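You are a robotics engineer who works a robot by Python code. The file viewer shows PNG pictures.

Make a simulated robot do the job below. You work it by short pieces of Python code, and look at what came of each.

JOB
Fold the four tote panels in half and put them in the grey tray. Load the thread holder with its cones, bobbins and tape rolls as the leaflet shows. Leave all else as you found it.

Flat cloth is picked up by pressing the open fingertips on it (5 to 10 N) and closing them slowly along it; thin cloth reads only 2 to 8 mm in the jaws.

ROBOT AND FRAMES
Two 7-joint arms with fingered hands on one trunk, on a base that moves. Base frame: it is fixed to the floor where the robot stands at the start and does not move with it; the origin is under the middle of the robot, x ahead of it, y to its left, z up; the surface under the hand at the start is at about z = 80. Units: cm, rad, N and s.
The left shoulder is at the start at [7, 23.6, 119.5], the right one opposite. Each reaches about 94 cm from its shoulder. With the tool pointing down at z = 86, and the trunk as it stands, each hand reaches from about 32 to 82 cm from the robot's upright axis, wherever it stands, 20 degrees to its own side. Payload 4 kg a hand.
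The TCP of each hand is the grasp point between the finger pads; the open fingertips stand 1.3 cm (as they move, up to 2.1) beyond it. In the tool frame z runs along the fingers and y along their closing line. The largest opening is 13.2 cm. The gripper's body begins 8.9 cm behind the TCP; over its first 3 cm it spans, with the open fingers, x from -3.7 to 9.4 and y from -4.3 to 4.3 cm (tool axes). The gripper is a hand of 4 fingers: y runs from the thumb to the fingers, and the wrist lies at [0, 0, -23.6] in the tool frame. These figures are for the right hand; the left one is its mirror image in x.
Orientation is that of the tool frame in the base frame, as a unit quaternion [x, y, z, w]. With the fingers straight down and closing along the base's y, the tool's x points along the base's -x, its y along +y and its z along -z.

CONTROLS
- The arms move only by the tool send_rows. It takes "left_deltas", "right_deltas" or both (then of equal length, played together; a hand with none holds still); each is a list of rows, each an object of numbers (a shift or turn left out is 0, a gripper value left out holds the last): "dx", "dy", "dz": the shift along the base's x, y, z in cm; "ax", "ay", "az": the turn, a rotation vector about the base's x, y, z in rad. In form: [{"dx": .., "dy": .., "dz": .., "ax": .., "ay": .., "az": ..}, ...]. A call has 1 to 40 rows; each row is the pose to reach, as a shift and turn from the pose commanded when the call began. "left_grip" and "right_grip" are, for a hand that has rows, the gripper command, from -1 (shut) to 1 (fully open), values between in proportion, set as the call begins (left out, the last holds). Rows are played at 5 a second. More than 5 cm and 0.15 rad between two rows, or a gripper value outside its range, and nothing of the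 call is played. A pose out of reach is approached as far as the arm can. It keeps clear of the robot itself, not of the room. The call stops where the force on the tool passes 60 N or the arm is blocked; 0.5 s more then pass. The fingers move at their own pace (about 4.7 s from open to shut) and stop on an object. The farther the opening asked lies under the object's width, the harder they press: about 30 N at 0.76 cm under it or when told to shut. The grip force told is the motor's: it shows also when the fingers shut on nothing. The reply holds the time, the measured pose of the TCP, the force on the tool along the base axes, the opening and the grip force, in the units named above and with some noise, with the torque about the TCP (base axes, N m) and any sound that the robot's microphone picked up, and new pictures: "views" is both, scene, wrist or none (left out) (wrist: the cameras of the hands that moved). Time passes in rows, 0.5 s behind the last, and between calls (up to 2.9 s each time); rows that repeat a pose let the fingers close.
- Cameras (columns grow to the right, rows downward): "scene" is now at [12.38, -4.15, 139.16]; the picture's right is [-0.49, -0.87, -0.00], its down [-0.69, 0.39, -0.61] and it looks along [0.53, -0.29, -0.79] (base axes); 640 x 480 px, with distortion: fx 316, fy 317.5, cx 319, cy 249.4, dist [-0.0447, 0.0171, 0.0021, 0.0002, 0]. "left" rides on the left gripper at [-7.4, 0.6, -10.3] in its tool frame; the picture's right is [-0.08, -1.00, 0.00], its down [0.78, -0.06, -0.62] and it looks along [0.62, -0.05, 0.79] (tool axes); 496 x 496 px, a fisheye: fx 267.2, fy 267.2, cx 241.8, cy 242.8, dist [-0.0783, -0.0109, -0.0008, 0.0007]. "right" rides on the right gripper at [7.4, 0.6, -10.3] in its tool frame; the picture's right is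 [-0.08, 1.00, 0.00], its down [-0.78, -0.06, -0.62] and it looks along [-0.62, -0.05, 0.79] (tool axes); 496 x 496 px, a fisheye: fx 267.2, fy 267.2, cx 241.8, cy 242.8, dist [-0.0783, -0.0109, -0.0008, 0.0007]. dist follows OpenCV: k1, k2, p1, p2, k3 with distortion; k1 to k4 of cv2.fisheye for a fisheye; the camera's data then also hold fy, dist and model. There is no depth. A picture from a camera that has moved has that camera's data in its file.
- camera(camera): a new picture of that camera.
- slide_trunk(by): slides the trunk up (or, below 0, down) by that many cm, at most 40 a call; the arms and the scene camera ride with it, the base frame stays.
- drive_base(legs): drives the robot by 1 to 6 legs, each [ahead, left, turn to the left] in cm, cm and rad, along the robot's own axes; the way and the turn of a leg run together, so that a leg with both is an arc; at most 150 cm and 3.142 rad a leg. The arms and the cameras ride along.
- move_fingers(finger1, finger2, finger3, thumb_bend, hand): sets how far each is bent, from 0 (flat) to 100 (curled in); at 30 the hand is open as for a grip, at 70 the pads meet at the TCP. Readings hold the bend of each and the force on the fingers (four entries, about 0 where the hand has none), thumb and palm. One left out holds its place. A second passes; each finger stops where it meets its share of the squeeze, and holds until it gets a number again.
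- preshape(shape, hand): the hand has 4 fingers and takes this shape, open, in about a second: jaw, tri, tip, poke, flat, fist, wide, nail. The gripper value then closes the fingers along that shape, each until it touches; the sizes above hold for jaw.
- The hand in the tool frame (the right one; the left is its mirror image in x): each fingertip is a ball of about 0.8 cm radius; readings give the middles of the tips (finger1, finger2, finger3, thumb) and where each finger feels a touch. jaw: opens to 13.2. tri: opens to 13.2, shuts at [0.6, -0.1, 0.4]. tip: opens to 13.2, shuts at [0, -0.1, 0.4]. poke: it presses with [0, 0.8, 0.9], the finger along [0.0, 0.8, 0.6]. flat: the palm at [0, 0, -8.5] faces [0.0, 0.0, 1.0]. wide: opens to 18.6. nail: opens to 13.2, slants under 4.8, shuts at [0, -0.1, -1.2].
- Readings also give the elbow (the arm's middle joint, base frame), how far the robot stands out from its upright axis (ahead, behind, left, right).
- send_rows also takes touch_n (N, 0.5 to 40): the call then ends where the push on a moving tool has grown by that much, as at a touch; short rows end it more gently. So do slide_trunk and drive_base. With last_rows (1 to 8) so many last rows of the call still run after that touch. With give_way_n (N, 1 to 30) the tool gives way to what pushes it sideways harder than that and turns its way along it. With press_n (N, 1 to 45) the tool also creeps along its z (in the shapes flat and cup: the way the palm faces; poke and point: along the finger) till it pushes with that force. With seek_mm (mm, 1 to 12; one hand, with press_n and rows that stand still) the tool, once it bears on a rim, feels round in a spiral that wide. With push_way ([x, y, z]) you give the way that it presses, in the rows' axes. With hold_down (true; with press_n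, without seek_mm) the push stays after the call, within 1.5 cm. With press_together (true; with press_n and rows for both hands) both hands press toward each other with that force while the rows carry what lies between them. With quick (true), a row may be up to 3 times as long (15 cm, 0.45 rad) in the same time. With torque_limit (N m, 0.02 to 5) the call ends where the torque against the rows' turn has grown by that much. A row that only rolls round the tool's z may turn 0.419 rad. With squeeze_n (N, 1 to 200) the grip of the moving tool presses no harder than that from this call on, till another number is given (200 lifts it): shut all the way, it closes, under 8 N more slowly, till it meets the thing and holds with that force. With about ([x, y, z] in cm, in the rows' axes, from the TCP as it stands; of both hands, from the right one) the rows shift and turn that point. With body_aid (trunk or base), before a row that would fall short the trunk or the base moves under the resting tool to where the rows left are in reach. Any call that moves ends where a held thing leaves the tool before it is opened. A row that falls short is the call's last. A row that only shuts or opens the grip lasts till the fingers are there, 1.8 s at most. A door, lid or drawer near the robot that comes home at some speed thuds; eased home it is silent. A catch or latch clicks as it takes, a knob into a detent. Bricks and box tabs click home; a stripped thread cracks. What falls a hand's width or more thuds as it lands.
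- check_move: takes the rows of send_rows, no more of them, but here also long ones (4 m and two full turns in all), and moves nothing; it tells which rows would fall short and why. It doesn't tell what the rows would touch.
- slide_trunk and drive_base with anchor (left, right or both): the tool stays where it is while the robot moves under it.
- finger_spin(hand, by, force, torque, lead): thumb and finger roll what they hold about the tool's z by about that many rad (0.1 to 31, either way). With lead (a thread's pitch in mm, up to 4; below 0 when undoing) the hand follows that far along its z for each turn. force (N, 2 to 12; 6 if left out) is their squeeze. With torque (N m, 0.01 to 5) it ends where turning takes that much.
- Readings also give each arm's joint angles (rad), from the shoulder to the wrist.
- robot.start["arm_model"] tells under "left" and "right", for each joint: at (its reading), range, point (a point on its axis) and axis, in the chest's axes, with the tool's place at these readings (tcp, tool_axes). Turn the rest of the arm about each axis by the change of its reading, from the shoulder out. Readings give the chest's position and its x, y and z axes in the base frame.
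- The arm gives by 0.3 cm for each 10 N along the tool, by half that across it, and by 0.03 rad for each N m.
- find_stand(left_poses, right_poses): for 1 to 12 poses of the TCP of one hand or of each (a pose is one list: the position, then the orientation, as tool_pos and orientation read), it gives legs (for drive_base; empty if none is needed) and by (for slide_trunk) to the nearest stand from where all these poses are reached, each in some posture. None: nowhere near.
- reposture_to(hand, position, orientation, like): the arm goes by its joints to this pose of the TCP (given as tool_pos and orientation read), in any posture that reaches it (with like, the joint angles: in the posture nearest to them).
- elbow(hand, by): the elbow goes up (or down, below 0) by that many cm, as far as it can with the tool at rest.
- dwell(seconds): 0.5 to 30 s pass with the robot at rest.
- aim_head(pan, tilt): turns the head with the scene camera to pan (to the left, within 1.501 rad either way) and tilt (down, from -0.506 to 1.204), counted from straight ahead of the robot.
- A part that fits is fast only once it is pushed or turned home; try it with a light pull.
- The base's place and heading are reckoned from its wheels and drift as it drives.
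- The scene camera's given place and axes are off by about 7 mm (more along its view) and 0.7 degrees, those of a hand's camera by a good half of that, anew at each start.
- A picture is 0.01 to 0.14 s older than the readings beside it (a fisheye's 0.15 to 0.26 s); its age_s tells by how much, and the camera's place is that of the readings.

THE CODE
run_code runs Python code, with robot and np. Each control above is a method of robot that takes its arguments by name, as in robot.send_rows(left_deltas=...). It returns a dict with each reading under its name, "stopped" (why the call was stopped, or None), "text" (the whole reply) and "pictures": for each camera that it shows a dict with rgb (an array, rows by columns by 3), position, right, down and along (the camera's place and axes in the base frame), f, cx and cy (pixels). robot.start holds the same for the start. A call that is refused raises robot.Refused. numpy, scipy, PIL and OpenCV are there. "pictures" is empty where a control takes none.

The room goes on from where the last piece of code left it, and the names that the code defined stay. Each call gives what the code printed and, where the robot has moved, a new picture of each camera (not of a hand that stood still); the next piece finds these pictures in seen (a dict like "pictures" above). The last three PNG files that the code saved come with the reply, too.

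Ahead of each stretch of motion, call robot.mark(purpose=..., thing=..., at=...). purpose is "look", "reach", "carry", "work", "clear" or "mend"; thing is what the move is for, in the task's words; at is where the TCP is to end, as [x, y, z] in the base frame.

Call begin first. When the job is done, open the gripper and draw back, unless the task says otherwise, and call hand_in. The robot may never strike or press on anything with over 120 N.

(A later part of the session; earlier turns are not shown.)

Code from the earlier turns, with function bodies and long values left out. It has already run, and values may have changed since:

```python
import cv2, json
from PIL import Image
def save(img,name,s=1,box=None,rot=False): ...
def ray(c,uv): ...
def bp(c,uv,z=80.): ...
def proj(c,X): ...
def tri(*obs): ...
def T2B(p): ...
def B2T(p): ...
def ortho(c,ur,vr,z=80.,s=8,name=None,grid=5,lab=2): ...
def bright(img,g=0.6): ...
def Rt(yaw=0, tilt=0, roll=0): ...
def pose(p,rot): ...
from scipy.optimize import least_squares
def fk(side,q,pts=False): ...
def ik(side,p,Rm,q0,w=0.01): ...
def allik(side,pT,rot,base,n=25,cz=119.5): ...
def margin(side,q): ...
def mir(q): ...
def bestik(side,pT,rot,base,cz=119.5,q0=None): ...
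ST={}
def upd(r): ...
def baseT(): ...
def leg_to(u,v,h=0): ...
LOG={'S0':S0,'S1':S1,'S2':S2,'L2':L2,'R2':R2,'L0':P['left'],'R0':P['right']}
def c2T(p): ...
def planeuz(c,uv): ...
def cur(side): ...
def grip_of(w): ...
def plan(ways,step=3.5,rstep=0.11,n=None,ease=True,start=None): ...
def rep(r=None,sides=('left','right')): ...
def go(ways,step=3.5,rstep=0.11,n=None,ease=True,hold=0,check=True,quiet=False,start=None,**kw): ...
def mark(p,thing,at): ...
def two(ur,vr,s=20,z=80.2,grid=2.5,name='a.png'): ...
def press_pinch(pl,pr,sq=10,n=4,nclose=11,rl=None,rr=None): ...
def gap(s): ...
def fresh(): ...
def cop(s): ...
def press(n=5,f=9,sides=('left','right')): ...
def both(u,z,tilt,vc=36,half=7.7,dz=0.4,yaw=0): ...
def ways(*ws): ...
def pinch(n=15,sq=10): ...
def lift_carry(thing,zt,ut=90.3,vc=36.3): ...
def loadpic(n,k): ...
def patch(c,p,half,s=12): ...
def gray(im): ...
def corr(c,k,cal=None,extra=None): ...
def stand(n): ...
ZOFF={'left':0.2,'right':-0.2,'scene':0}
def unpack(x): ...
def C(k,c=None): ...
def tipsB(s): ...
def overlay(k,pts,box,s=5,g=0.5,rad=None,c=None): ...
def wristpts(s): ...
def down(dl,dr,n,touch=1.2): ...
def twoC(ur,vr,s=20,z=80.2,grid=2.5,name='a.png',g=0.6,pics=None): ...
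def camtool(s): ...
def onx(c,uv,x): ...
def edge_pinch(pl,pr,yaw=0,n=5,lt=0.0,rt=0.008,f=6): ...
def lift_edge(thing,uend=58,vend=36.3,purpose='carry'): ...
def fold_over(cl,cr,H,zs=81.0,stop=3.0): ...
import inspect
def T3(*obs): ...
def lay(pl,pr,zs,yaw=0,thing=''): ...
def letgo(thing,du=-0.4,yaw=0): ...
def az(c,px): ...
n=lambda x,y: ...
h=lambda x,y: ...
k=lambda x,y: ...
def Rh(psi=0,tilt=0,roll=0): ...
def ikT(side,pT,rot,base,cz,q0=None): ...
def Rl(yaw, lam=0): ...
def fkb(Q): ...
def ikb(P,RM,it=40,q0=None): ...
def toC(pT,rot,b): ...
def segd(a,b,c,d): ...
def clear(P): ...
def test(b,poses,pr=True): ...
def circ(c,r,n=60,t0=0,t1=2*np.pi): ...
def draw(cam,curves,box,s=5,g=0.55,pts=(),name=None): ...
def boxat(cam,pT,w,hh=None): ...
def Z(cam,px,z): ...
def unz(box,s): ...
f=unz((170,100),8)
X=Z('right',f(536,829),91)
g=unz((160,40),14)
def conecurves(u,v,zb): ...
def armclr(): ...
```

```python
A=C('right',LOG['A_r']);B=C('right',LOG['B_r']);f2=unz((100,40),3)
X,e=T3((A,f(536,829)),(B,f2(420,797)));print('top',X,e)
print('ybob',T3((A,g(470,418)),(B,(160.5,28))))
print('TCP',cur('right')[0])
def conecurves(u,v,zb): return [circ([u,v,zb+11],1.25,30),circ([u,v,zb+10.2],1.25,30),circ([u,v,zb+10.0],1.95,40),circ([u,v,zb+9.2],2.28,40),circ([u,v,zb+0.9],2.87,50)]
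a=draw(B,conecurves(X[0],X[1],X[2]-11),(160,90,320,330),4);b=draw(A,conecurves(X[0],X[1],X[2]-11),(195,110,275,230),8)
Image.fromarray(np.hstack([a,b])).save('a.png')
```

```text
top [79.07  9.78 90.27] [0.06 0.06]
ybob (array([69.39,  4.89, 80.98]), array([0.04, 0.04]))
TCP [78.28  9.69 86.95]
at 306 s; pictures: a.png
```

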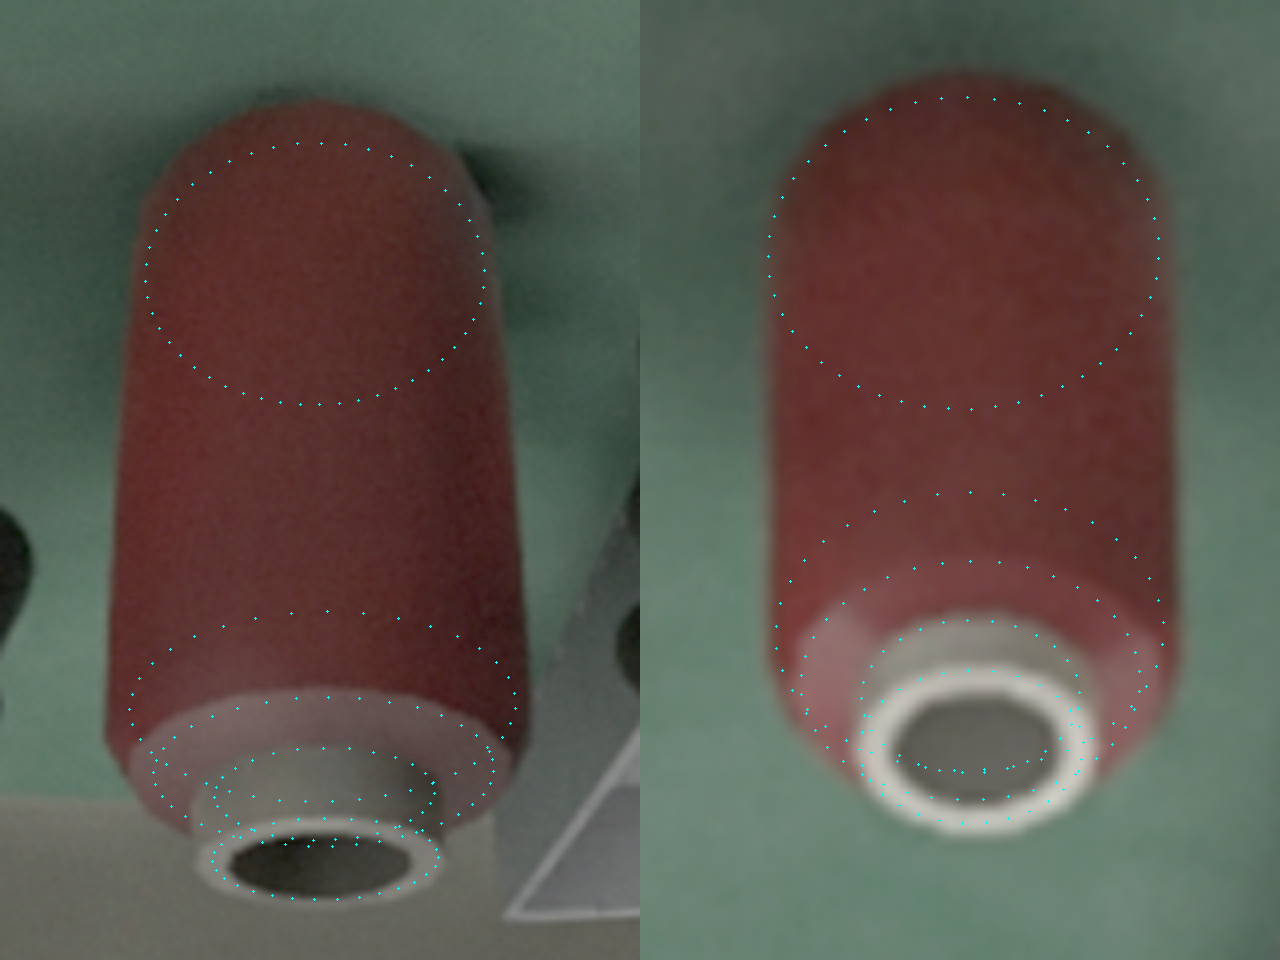

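```python
from scipy.ndimage import map_coordinates,gaussian_filter
def edges(c,X,ctr,w=3,sign=0,chan=None,sig=0.6):
    """X: model points (T) along a curve, ctr: centre (T); returns image points of the strongest edge along the outward normal"""
    q=proj(c,T2B(X));q0=proj(c,T2B(np.array(ctr,float)));t=np.gradient(q,axis=0);nrm=np.c_[t[:,1],-t[:,0]];nrm/=np.linalg.norm(nrm,axis=1,keepdims=True)+1e-9
    nrm*=np.sign(np.sum(nrm*(q-q0),1))[:,None]
    s=np.arange(-w-1,w+1.01,0.2);P=q[:,None]+s[None,:,None]*nrm[:,None];im=c['rgb'].astype(float)
    V=np.stack([map_coordinates(gaussian_filter(im[...,i],sig),[P[...,1],P[...,0]],order=3,mode='nearest') for i in range(3)],-1)
    G=np.gradient(V,axis=1)
    if chan is not None: G=G@np.array(chan,float)*(sign or 1)
    elif sign: G=G.sum(-1)*sign
    else: G=np.linalg.norm(G,axis=-1)
    G[:,:5]=0;G[:,-5:]=0;j=G.argmax(1);j=np.clip(j,1,len(s)-2);i=np.arange(len(q))
    a,b,d=G[i,j-1],G[i,j],G[i,j+1];off=np.clip(0.5*(a-d)/(a-2*b+d-1e-9),-1,1)
    return q+(s[j]+0.2*off)[:,None]*nrm,nrm,b
def fitc(cams,p0,free=(0,1,2,3),w=3,sign=0,chan=None,arcs=None,n=48,it=3,quiet=False):
    """horizontal circle p=(u,v,z,r) fitted to edges in cams"""
    p=np.array(p0,float);free=list(free)
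    for k_ in range(it):
        D=[]
        for ci,c in enumerate(cams):
            t0,t1=(0,2*np.pi) if arcs is None else arcs[ci]
            E,N,S=edges(c,circ(p[:3],p[3],n,t0,t1),p[:3],w if k_==0 else max(1.5,w/2),sign,chan);D.append((c,E,N,np.clip(S/np.median(S),0,1),t0,t1))
        def res(x):
            q=p.copy();q[free]=x
            return np.concatenate([np.sum((proj(c,T2B(circ(q[:3],q[3],n,t0,t1)))-E)*N,1)*W for c,E,N,W,t0,t1 in D])
        s=least_squares(res,p[free],loss='soft_l1',f_scale=0.25);p[free]=s.x
    if not quiet: print('fit',np.round(p,3),'med res px %.2f'%np.median(np.abs(s.fun)))
    return p
np.set_printoptions(precision=3,suppress=True)
p=fitc([A,B],[79.07,9.78,90.27,0.95],sign=1)
fitc([A],[79.07,9.78,90.27,0.95],sign=1,free=(0,1,3));fitc([B],[79.07,9.78,90.27,0.95],sign=1,free=(0,1,3))
fitc([A],[78.3,9.76,91,0.9],sign=1,free=(0,1,3));fitc([B],[78.3,9.76,90.5,0.9],sign=1,free=(0,1,3))
pb=fitc([A,B],[69.39,4.89,81,1.35],sign=-1);fitc([A,B],[69.39,4.89,81,0.32],sign=1,w=2)
fitc([A,B],[86.5,-1.5,82.1,1.85],sign=1,arcs=[(0,6.28),(2.0,4.6)])
```

```text
fit [79.007  9.729 90.358  1.007] med res px 0.28
fit [79.098  9.836 90.27   0.959] med res px 0.07
fit [79.237  9.736 90.27   1.034] med res px 0.10
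fit [78.329  9.76  91.     0.917] med res px 0.07
fit [78.642  9.673 90.5    0.979] med res px 0.10
fit [69.36   4.884 80.996  1.247] med res px 0.22
fit [69.349  4.912 81.117  0.302] med res px 0.18
fit [87.601 -2.125 81.06   2.105] med res px 0.42
at 306 s; pictures: none, as the robot has not moved
```

```python
r=go({'right':[([78.55,9.75,86.95],Rl(1.75,0.3))]},n=2,hold=7,right_grip=-1,squeeze_n=15)
print(ST['right_fingertips'],ST.get('right_touch'))
print(B2T(tipsB('right')))
fresh();LOG['C_r']=seen['right']
draw('right',conecurves(78.7,9.75,79.5),(100,40,400,400),3,name='a.png')
```

```text
> right joints allow a turn about the tool's z of: [5.585, -4.189]
right T [78.573  9.841 87.02 ] F [-0.015 -0.538  0.3  ] w 3.6 gf 0.1 ff [0.4, 0.6, 0.1, 0.0, 0.8, 0.1] q [ 1.473  0.382 -1.901  1.323 -0.986 -0.229  0.831]
[[2.31, 2.6, 0.57], [0.0, 2.59, 0.67], [-2.28, 1.9, 0.58], [0.02, -3.07, 0.44]] [[2.1, 1.89, 0.74], [0.24, 1.86, 0.51], None, [0.23, -2.26, 0.32]]
[[76.112 12.045 85.592]
 [78.313 12.427 86.188]
 [80.55  12.125 86.954]
 [79.225  6.84  86.386]]
at 308 s; pictures: scene, right, a.png
```

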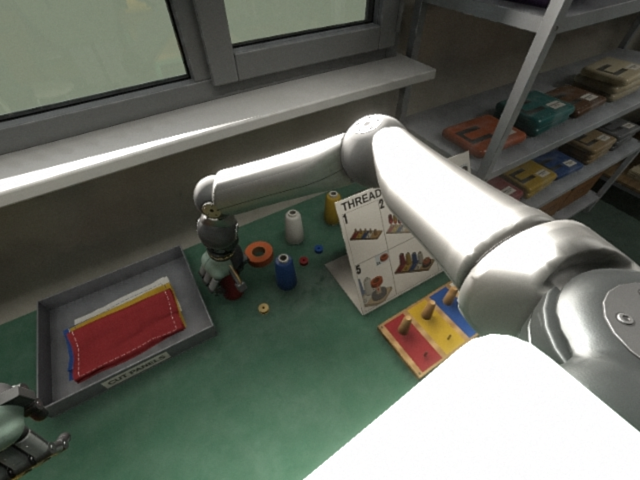

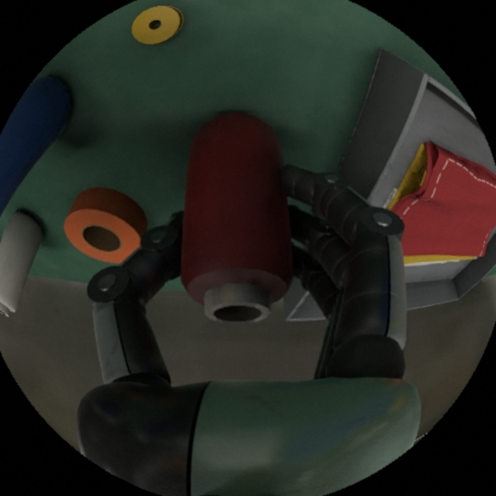

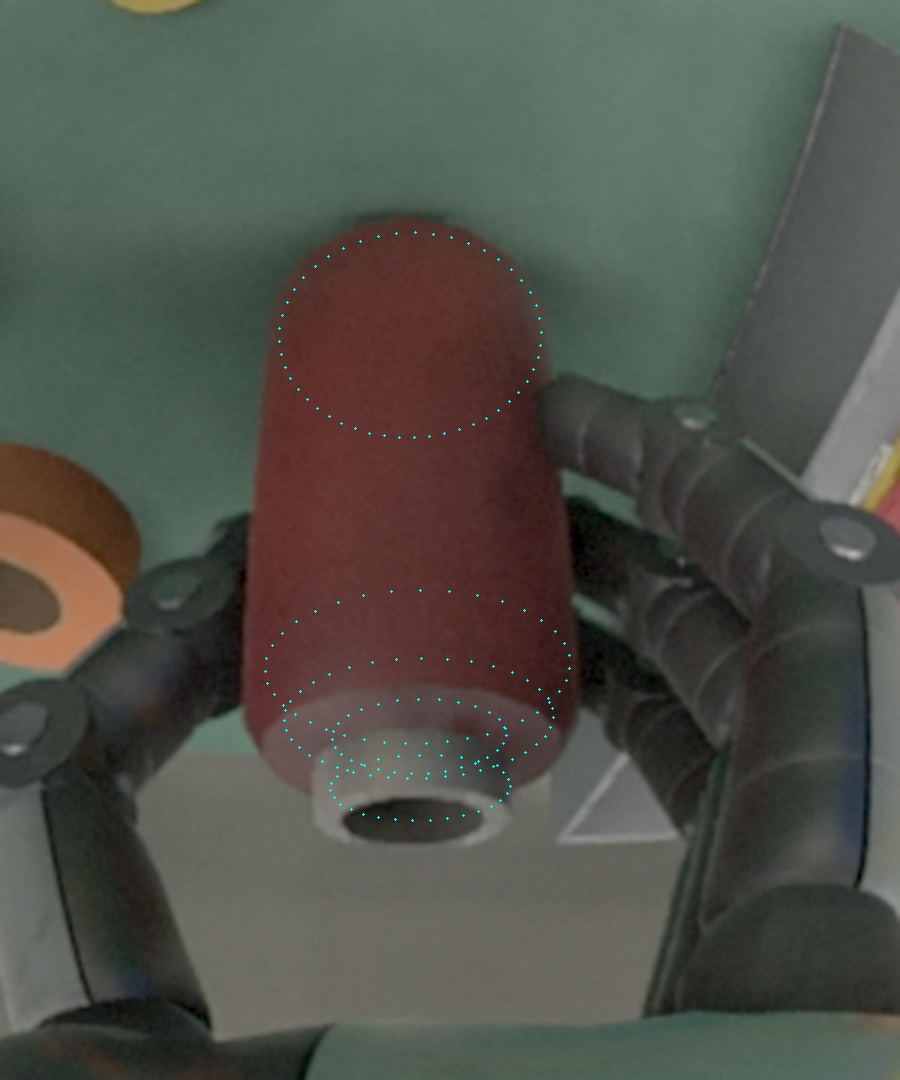

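```python
def fresh():
    for k_ in('left','scene','right'):
        r=robot.camera(camera=k_);seen[k_]=r['pictures'][k_]
    ST.pop('right_touch',None);upd(r)
fresh();rep(None,['right']);print(ST['right_fingertips'],ST.get('right_touch'),ST['right_torque'],ST['time_s'])
LOG['D_r']=seen['right']
a=overlay('right',tipsB('right'),(100,40,400,400),3,0.5,0.8);Image.fromarray(a).save('a.png')
save(bright(seen['scene'],0.6),'b.png',10,(190,235,280,325));save(bright(seen['left'],0.55),'c.png',8,(230,290,360,400))
```

```text
right T [78.573  9.841 87.02 ] F [-0.015 -0.538  0.3  ] w 3.6 gf 0.1 ff [0.4, 0.6, 0.1, 0.0, 0.8, 0.1] q [ 1.473  0.382 -1.901  1.323 -0.986 -0.229  0.831]
[[2.31, 2.6, 0.57], [0.0, 2.59, 0.67], [-2.28, 1.9, 0.58], [0.02, -3.07, 0.44]] None [0.13, -0.04, 0.02] 307.9
at 308 s; pictures: a.png, b.png, c.png
```

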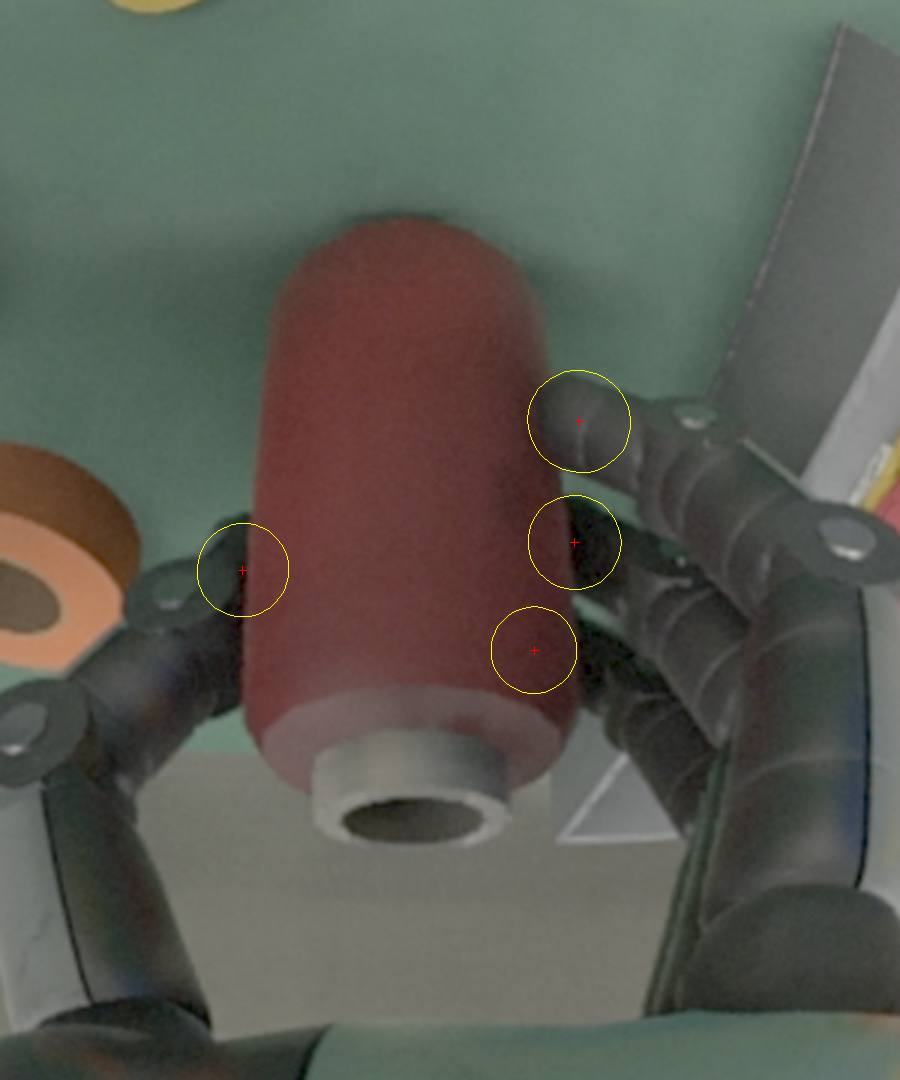

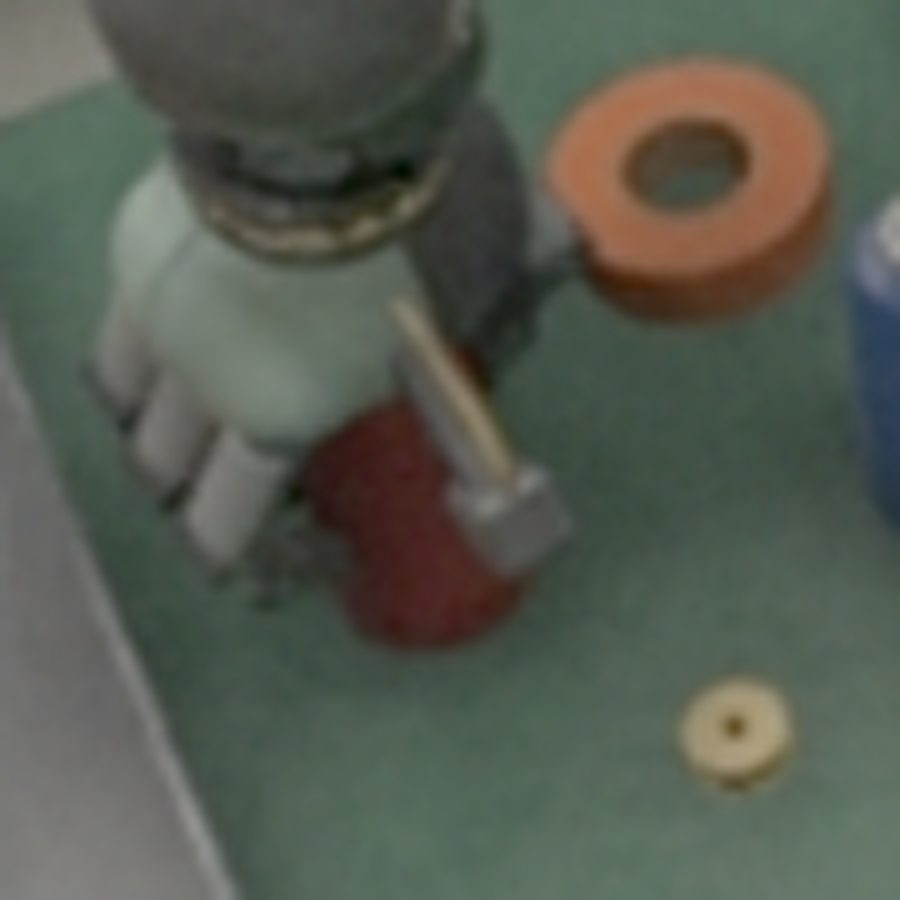

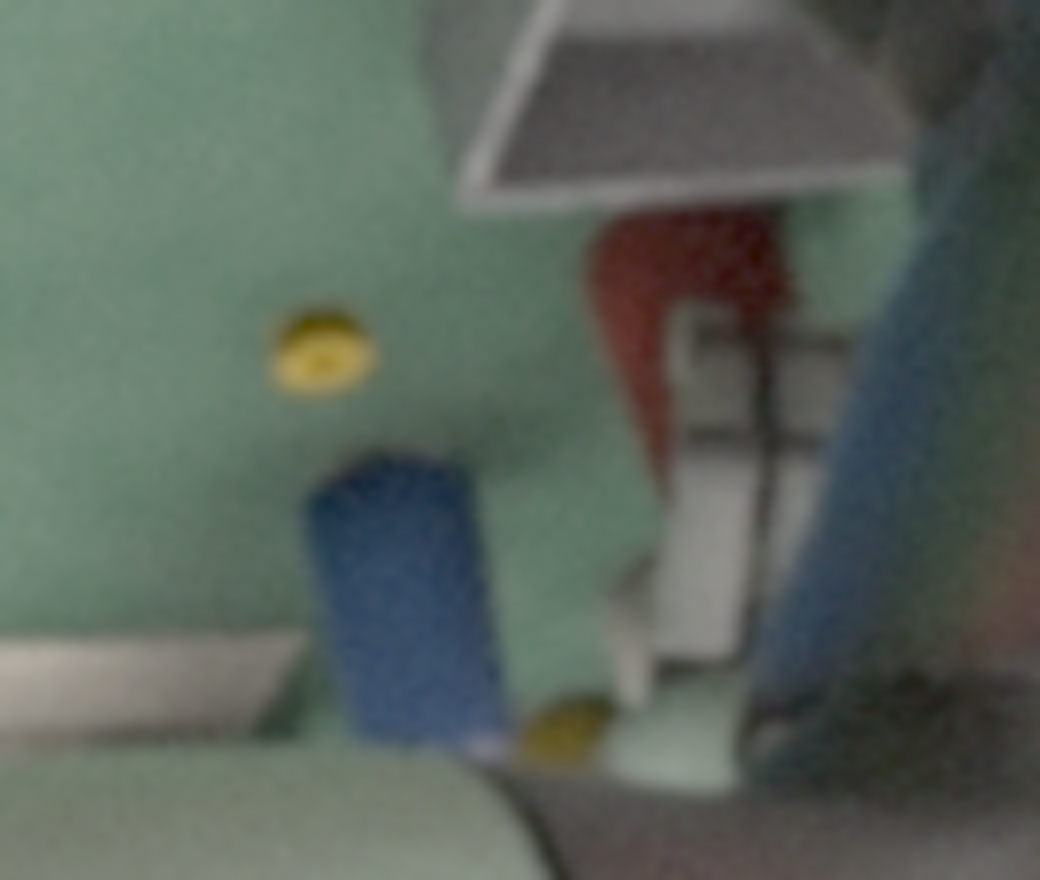

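```python
print({k_:v for k_,v in seen['right'].items() if k_!='rgb'})
r=upd(robot.send_rows(right_deltas=[{}]*3));rep(r,['right']);print(r['text'])
fresh();LOG['D_r']=seen['right']
a=overlay('right',tipsB('right'),(100,40,400,400),3,0.5,0.8);Image.fromarray(a).save('a.png')
```

```text
{'position': array([ 67.16, -15.55,  94.64]), 'right': array([0.246, 0.969, 0.026]), 'down': array([ 0.545, -0.161,  0.823]), 'along': array([ 0.801, -0.188, -0.568]), 'f': 267.2, 'cx': 241.8, 'cy': 242.8, 'fy': 267.2, 'dist': array([-0.078, -0.011, -0.001,  0.001]), 'model': 'fisheye', 'age_s': 0.252}
  > right joints allow a turn about the tool's z of: [5.585, -4.189]
right T [78.57   9.818 87.   ] F [-0.133 -0.795  0.6  ] w 3.07 gf 15.1 ff [6.1, 5.0, 0.1, 0.0, 11.1, 0.0] q [ 1.473  0.382 -1.901  1.323 -0.986 -0.23   0.831]
time_s: 309.0
left_tool_pos: [67.05, 23.34, 98.96]
left_orientation: [-0.6, 0.798, -0.039, 0.029]
left_force: [0.1, -0.1, 0.7]
left_mean force: [-0.04, 0.05, 0.69]
left_torque: [0.01, 0.03, -0.01]
left_width: 3.65
left_grasp_force: 0.1
left_shape: jaw
left_bend: [59.0, 59.0, 59.0, 59.0]
left_finger forces: [0.0, 0.0, 0.0, 0.0, 0.0, 0.0]
left_fingertips: [[-2.28, 2.57, 0.53], [-0.04, 2.58, 0.43], [2.33, 2.62, 0.48], [0.0, -2.84, 0.34]]
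left_joint angles: [1.937, 0.894, -2.096, 2.189, -1.218, -0.045, -0.33]
left_elbow: [59.0, 50.6, 139.21]
right_tool_pos: [77.12, -17.95, 87.0]
right_orientation: [0.087, 0.985, -0.012, 0.151]
right_force: [-0.4, -0.7, 0.6]
right_mean force: [-0.4, -0.36, 0.33]
right_torque: [0.13, -0.05, 0.02]
right_width: 3.07
right_grasp_force: 15.1
right_shape: jaw
right_bend: [59.0, 59.0, 73.0, 58.0]
right_finger forces: [6.1, 5.0, 0.1, 0.0, 11.1, 0.0]
right_fingertips: [[2.31, 2.6, 0.57], [-0.01, 2.61, 0.42], [-2.26, 0.38, 0.28], [0.0, -2.76, 0.3]]
right_touch: [[2.22, 2.05, 0.53], [0.09, 1.94, 0.5], -, [0.2, -2.17, 0.28]]
right_joint angles: [1.473, 0.382, -1.901, 1.323, -0.986, -0.23, 0.831]
right_elbow: [46.2, -31.69, 127.79]
right joints allow a turn about the tool's z of: [5.585, -4.189]
trunk travel left (down, up): [-80.0, 14.0]
robot x, y, heading: [16.65, 11.42, -0.277]
stands out: [69.0, 29.0, 57.0, 42.0]
chest position: [17.43, 11.7, 132.08]
chest axes: [[0.962, -0.2732, -0.0039], [0.2732, 0.962, -0.0006], [0.004, -0.0005, 1.0]]
head pan, tilt: [-0.621, 0.85]
at 309 s; pictures: scene, right, a.png
```

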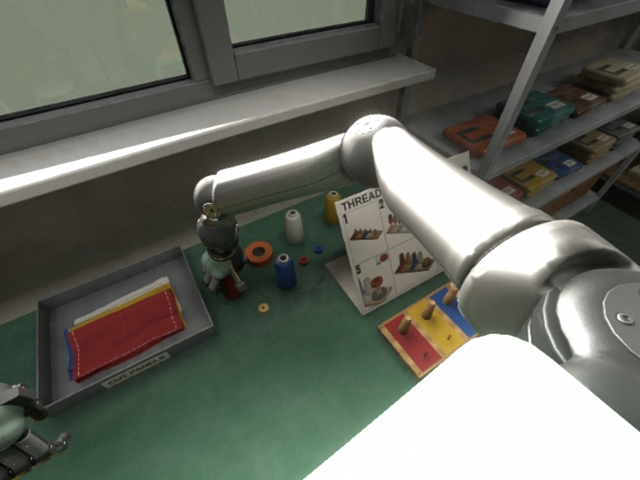

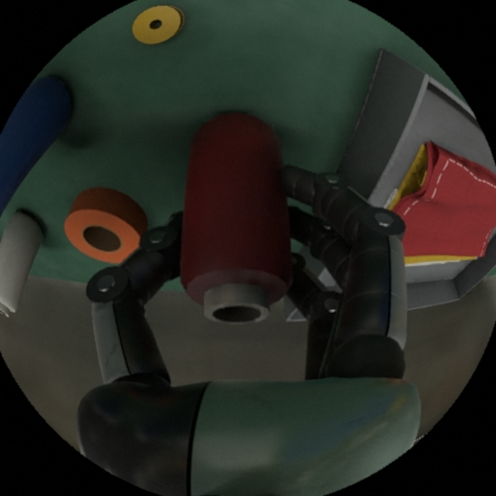

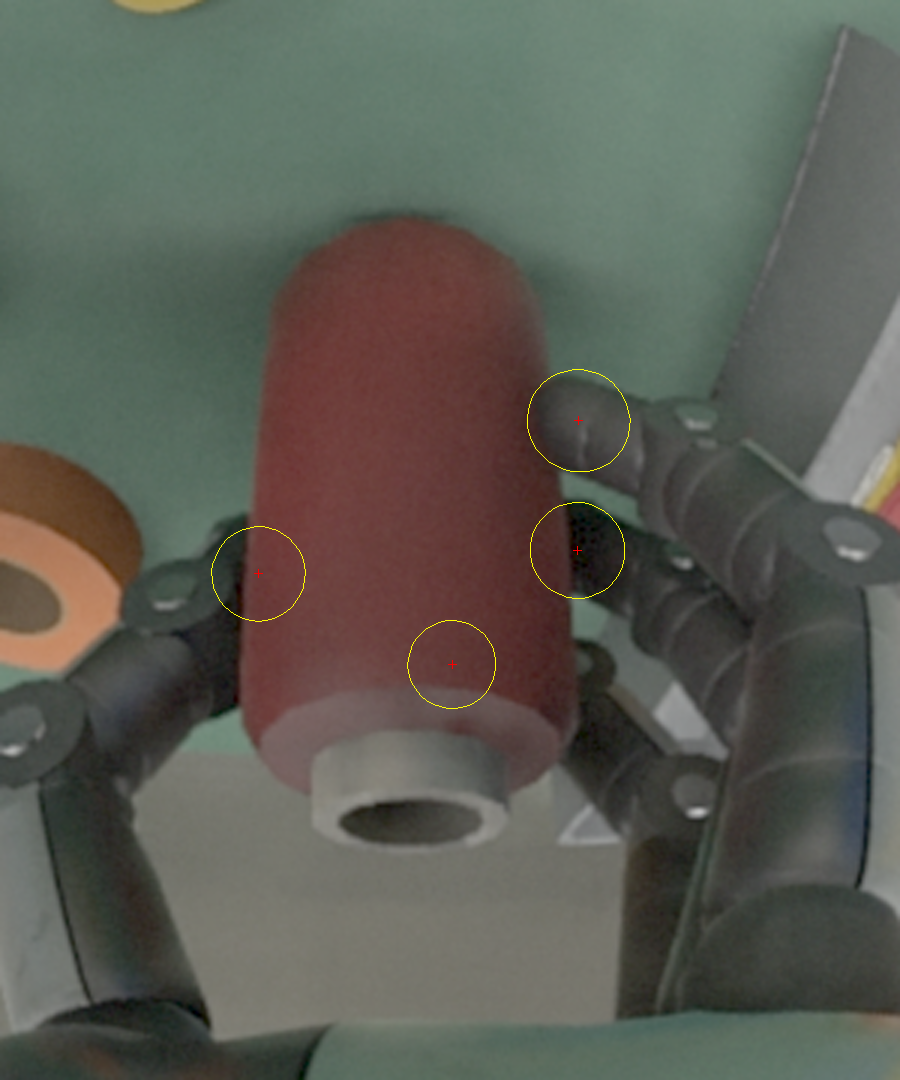

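```python
D=C('right',LOG['D_r'])
for z in(90.8,91.0,91.2):
    X=Z(D,f2(412,823),z);p=fitc([D],[X[0],X[1],z,0.9],sign=1,free=(0,1,3));X=Z(A,f(536,829),z);fitc([A],[X[0],X[1],z,0.9],sign=1,free=(0,1,3))
print(cur('right')[0])
def conecurves(u,v,zb): return [circ([u,v,zb+11],1.25,30),circ([u,v,zb+11],0.9,30),circ([u,v,zb+10.2],1.25,30),circ([u,v,zb+10.1],1.9,40),circ([u,v,zb+9.5],2.2,40),circ([u,v,zb+0.8],2.85,50)]
a=draw(D,conecurves(77.9,9.5,80),(160,90,320,330),4);b=draw(A,conecurves(78.1,9.75,80.15),(195,110,275,230),8)
Image.fromarray(np.hstack([a,b])).save('a.png')
SC=C('scene');draw(SC,[],(370,270,490,380),9,name='b.png')
```

```text
fit [79.244  9.647 90.8    1.046] med res px 0.10
fit [78.54   9.781 90.8    0.929] med res px 0.07
fit [78.669  9.593 91.     0.991] med res px 0.10
fit [78.329  9.76  91.     0.917] med res px 0.07
fit [78.094  9.538 91.2    0.936] med res px 0.10
fit [78.118  9.739 91.2    0.905] med res px 0.07
[78.57   9.818 87.   ]
at 309 s; pictures: a.png, b.png
```

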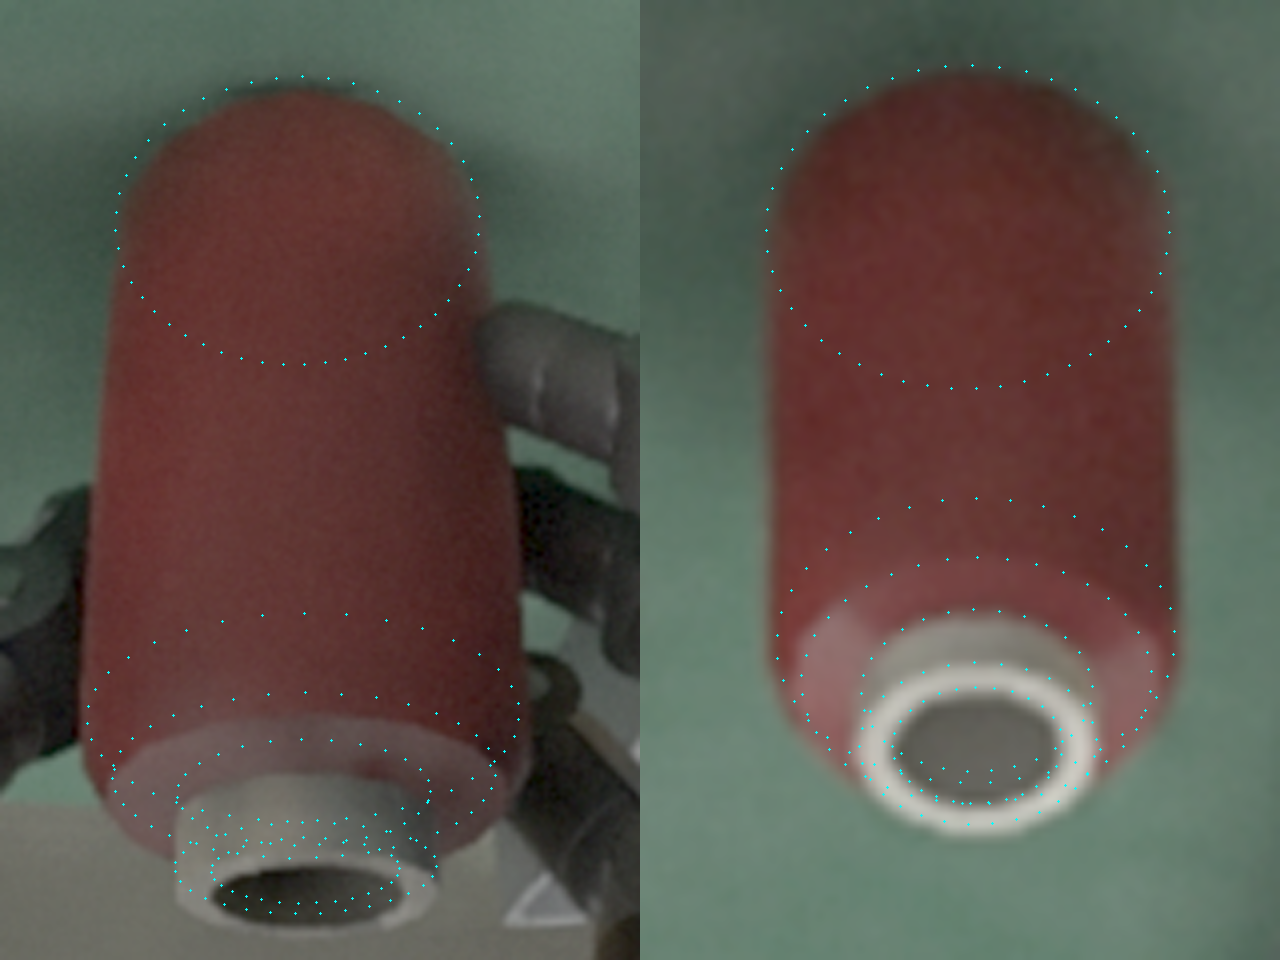

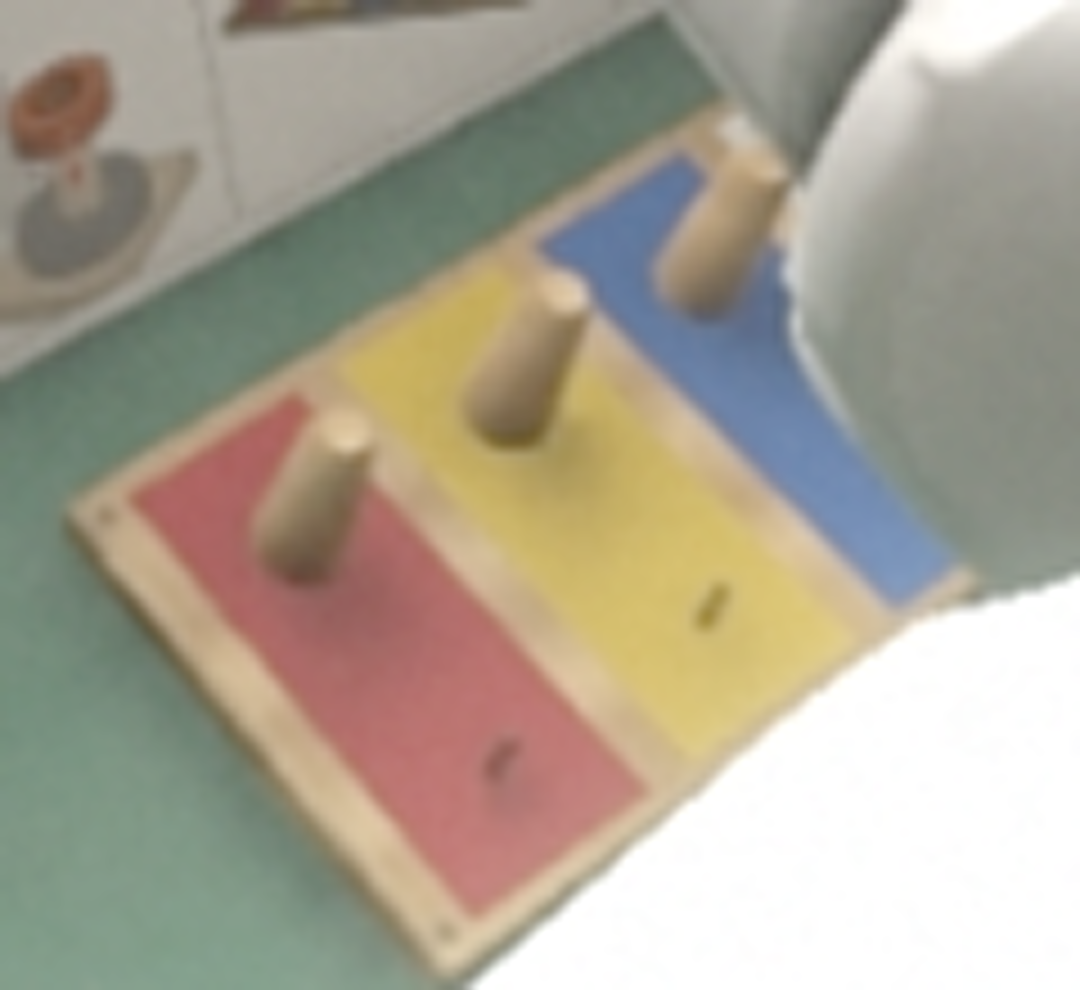

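```python
import textwrap
src=inspect.getsource(plan).replace("if ease and N>2: x=0.6*x+0.4*(x*x*(3-2*x))","if ease==2 and N>2: x=soft(N)\n        elif ease and N>2: x=0.6*x+0.4*(x*x*(3-2*x))").replace("N=n or int(np.ceil(T[-1]*(1.2 if ease else 1)))","N=n or (int(np.ceil(T[-1]))+4 if ease==2 else int(np.ceil(T[-1]*(1.2 if ease else 1))))")
def soft(N):
    # speeds that ramp up over 2 rows and die away over the last 4
    i=np.arange(N);w=np.minimum(np.minimum((i+1)/3,1),((N-i)/5)**1.8);return np.cumsum(w)/w.sum()
exec(src)
def camA(c): return np.c_[c['right'],c['down'],c['along']]
def grab(XT,c=None):
    c=c or C('right');return camA(c).T@(T2B(np.array(XT,float))-c['position'])
def held(Pc,c=None):
    c=c or C('right');return B2T(c['position']+camA(c)@Pc)
def tcp_for(Pc,XT,rot):
    """TCP at which the held point is at XT with the tool at rot"""
    p,r0=cur('right');d=r0.inv().apply(T2B(held(Pc)-p)+[0,0,-ZOFF['right']])
    return np.array(XT,float)-B2T(rot.apply(d))-[0,0,ZOFF['right']]
HB=grab([78.1,9.55,80.2],D);HT=grab([78.1,9.55,91.2],D)
u9=unz((370,270),9)
PEG={}
for nm,a in [('red',(345,428)),('yellow',(563,292)),('blue',(763,168))]: PEG[nm]=Z(SC,u9(*a),87.4)
print(PEG)
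YP=2.9;away=np.array([np.sin(YP),-np.cos(YP),0])
tgt=tcp_for(HB,PEG['red']+4*away+[0,0,1.6],Rl(YP,0.3));print(tgt)
mark('carry','red cone',tcp_for(HB,PEG['red']+[0,0,-6],Rl(YP,0.3)))
r=go({'right':[([78.2,9.8,89.5],Rl(1.75,0.3)),([68,7,93],Rl(2.05,0.3)),([55,-4,95.3],Rl(2.55,0.3)),(tgt,Rl(YP,0.3))]},step=3,ease=2);print(armclr())
fresh();LOG['E_r']=seen['right'];save(bright(seen['right'],0.6),'a.png',2.2)
```

```text
{'red': array([ 45.616, -22.152,  87.4  ]), 'yellow': array([ 45.661, -29.794,  87.4  ]), 'blue': array([ 45.676, -37.319,  87.4  ])}
[ 46.509 -17.699  95.798]
  > right joints allow a turn about the tool's z of: [3.665, -2.269]
right T [ 46.477 -17.821  95.78 ] F [ 0.173 -0.469 -0.5  ] w 2.99 gf 14.5 ff [6.3, 5.5, 0.0, 0.1, 12.0, 0.1] q [ 1.733  1.754 -1.944  2.309 -1.206  0.033 -0.716]
([14.6, 41.6, 47.4], array([ 20., -41., 130.]))
at 314 s; pictures: scene, right, a.png
```

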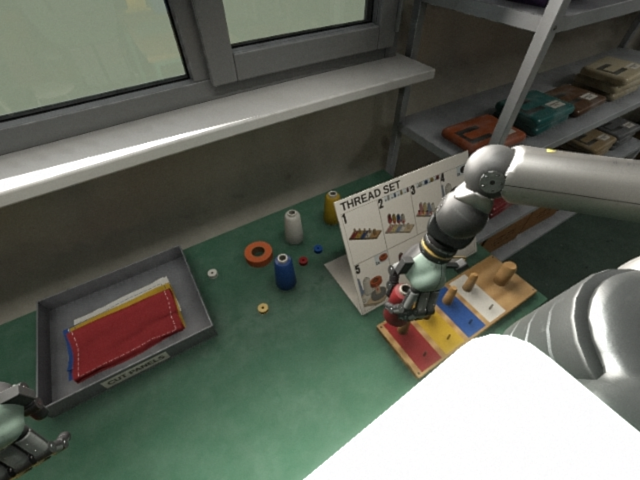

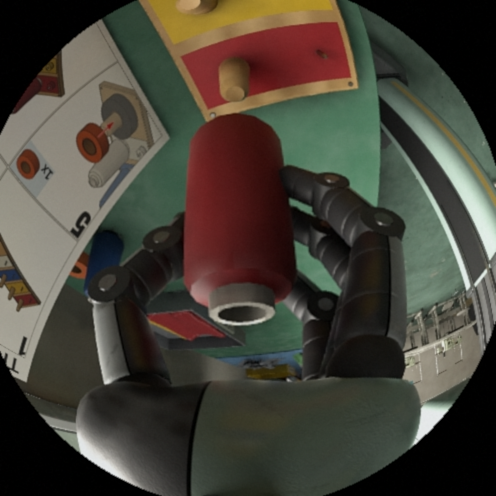

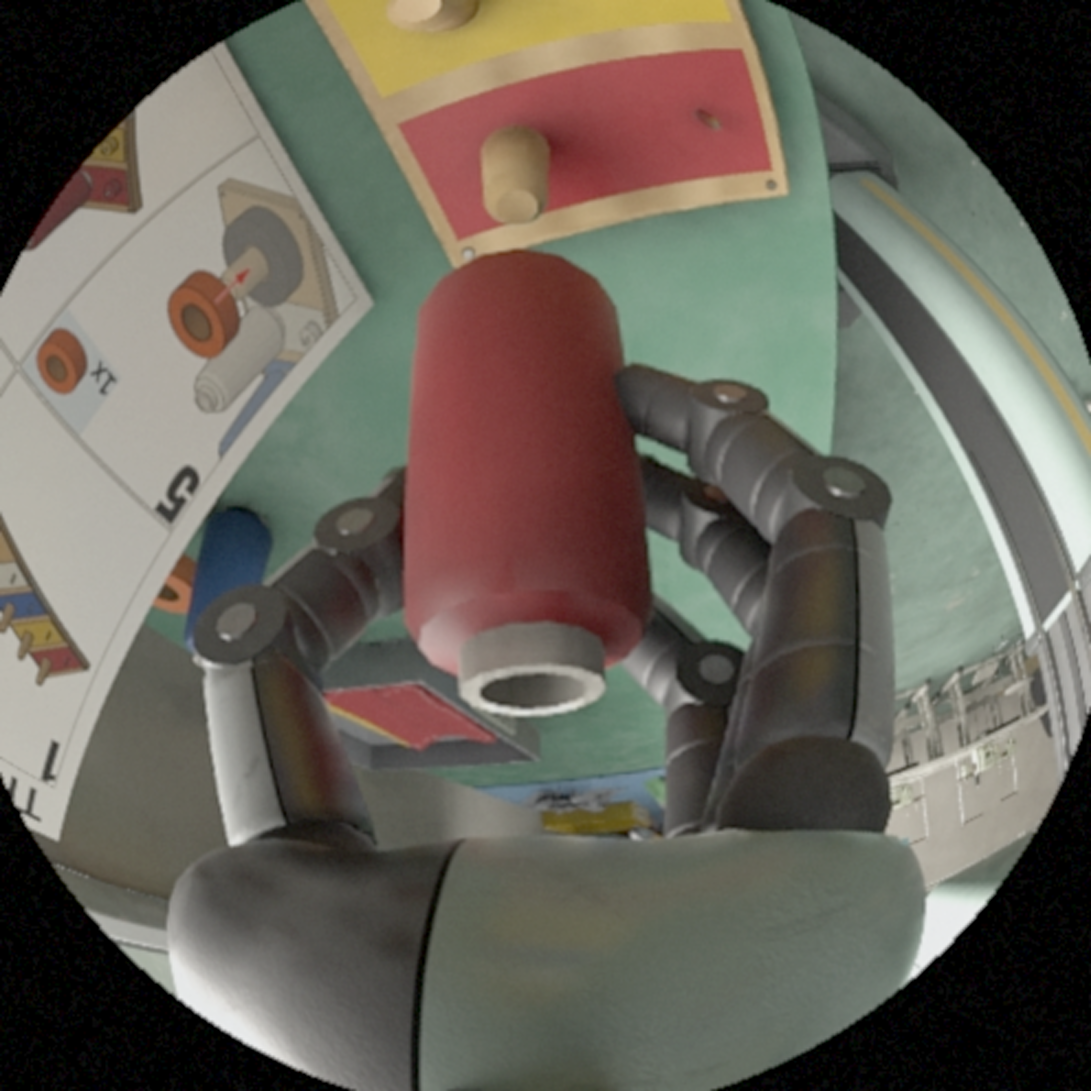

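```python
E=C('right');SC=C('scene')
X,e=T3((E,k(517,204)),(C('scene',LOG['A_s']),u9(345,428)));print(X,e)
def pegcurves(u,v,zt=87.4,zb=81.3): return [circ([u,v,zt],0.85,24),circ([u,v,zb],1.4,30)]
X=Z(E,k(517,204),87.4);print(X,held(HB),held(HT))
hb=held(HB)
a=draw(E,pegcurves(X[0],X[1])+[circ(hb+[0,0,0.8],2.75,50),circ(held(HT),0.92,30)],(170,40,310,340),3.4)
b=draw(E,pegcurves(X[0],X[1]),(200,45,268,113),15)
Image.fromarray(a).save('a.png');Image.fromarray(b).save('b.png');draw(E,[],(295,30,345,80),18,name='c.png')
```

```text
[ 45.329 -21.68   88.241] [0. 0.]
[ 45.432 -21.354  87.4  ] [ 46.515 -18.284  88.971] [ 46.548 -18.273  99.971]
at 314 s; pictures: a.png, b.png, c.png
```

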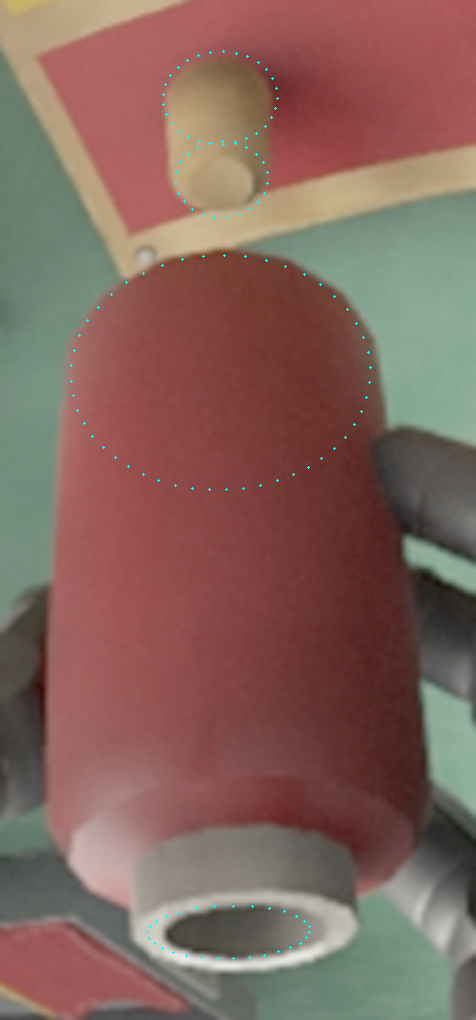

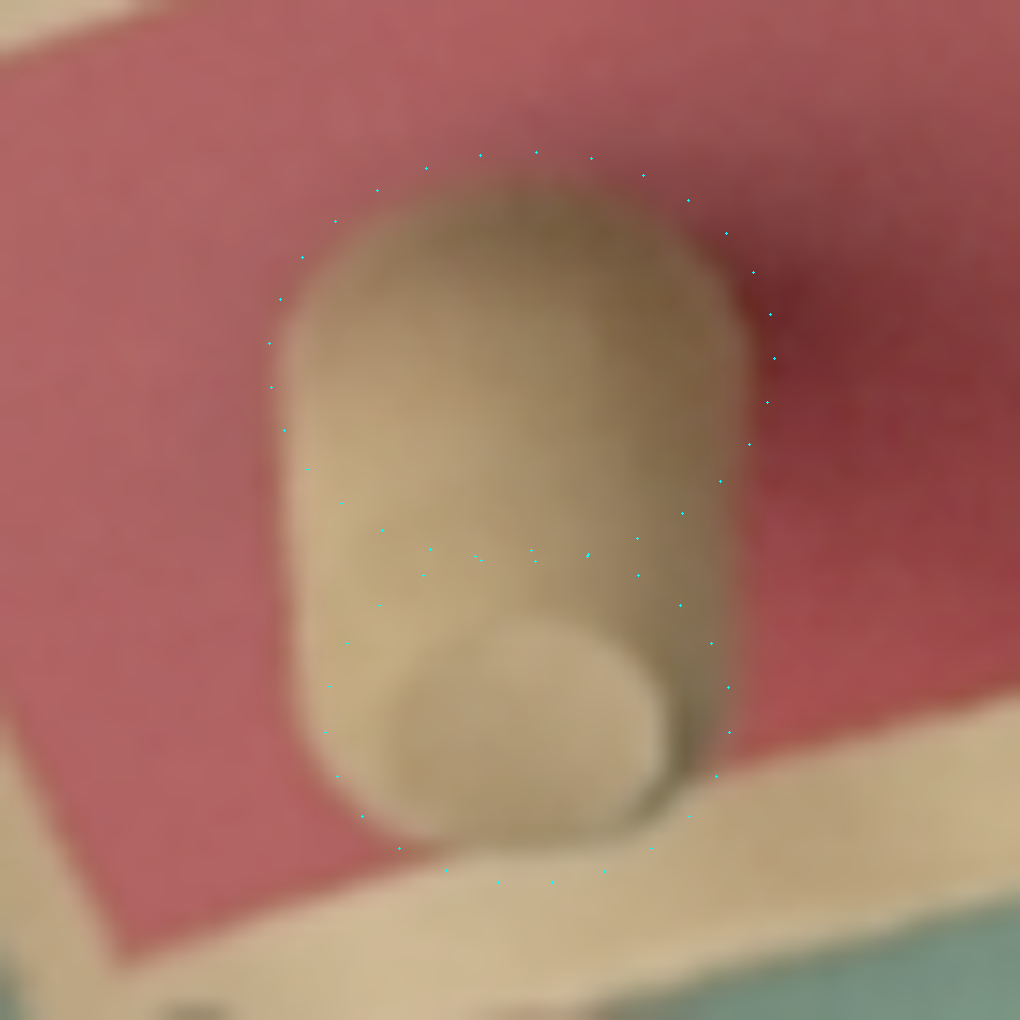

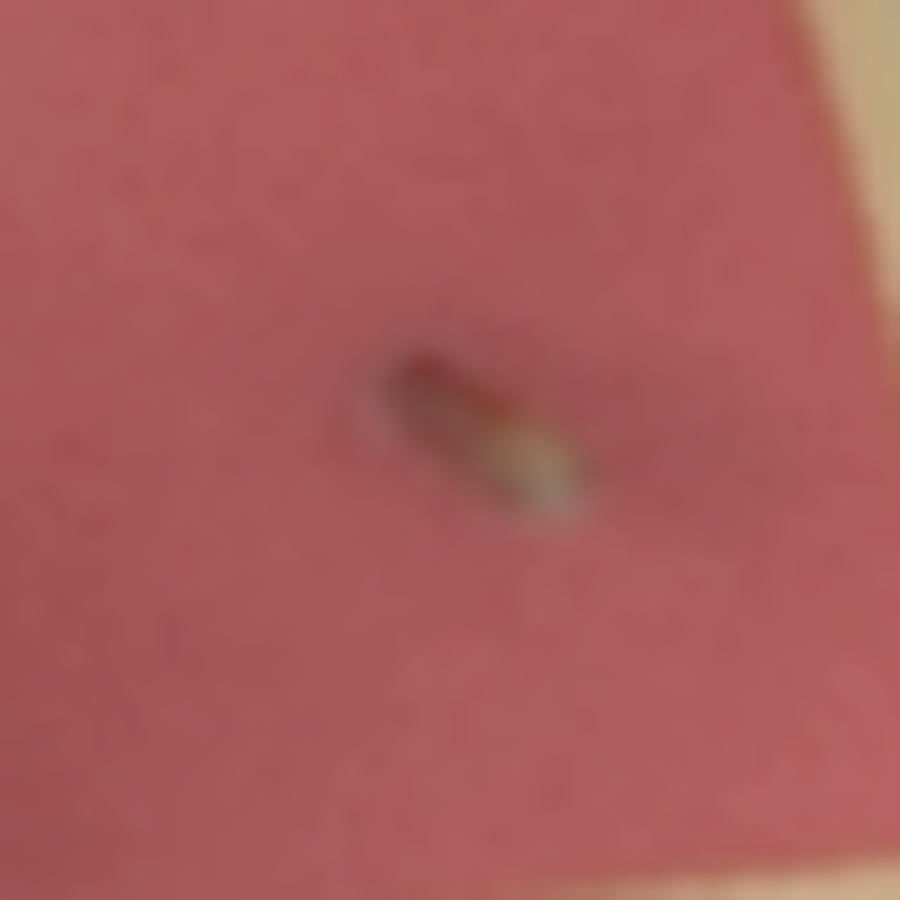

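```python
PEG['red']=np.array([45.45,-21.35,87.4])
def onto(Pc,XT,zs,rot,step=1.6,**kw):
    W=[(tcp_for(Pc,[XT[0],XT[1],z],rot),rot) for z in zs]
    return go({'right':W},step=step,**kw)
rot=Rl(YP,0.3)
r=onto(HB,PEG['red']+[0.08,0,0],[88.5],rot,step=1.2,quiet=True)
r=onto(HB,PEG['red']+[0.08,0,0],[80.9],rot,step=0.9,touch_n=3);print(r['stopped'],held(HB))
fresh();print(held(HB));save(bright(seen['right'],0.6),'a.png',2.2);save(bright(seen['scene'],0.7),'b.png',8,(360,250,490,380))
```

```text
STOPPED: stopped in row 6 (right hand): the force on the tool changed by as much as was asked; the commanded pose now lies on the row's line, as far along as the tool got
  > right joints allow a turn about the tool's z of: [3.84, -2.094]
  > stopped in row 6 (right hand): the force on the tool changed by as much as was asked; the commanded pose now lies on the row's line, as far along as the tool got
right T [ 45.056 -21.861  92.34 ] F [ 0.988  0.79  -1.   ] w 2.99 gf 14.6 ff [5.6, 5.7, 0.0, 0.0, 12.6, 0.0] q [ 1.702  1.833 -2.025  2.208 -1.138  0.017 -0.923]
stopped in row 6 (right hand): the force on the tool changed by as much as was asked; the commanded pose now lies on the row's line, as far along as the tool got [ 46.515 -18.284  88.971]
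[ 45.165 -22.324  85.525]
at 318 s; pictures: scene, right, a.png, b.png
```

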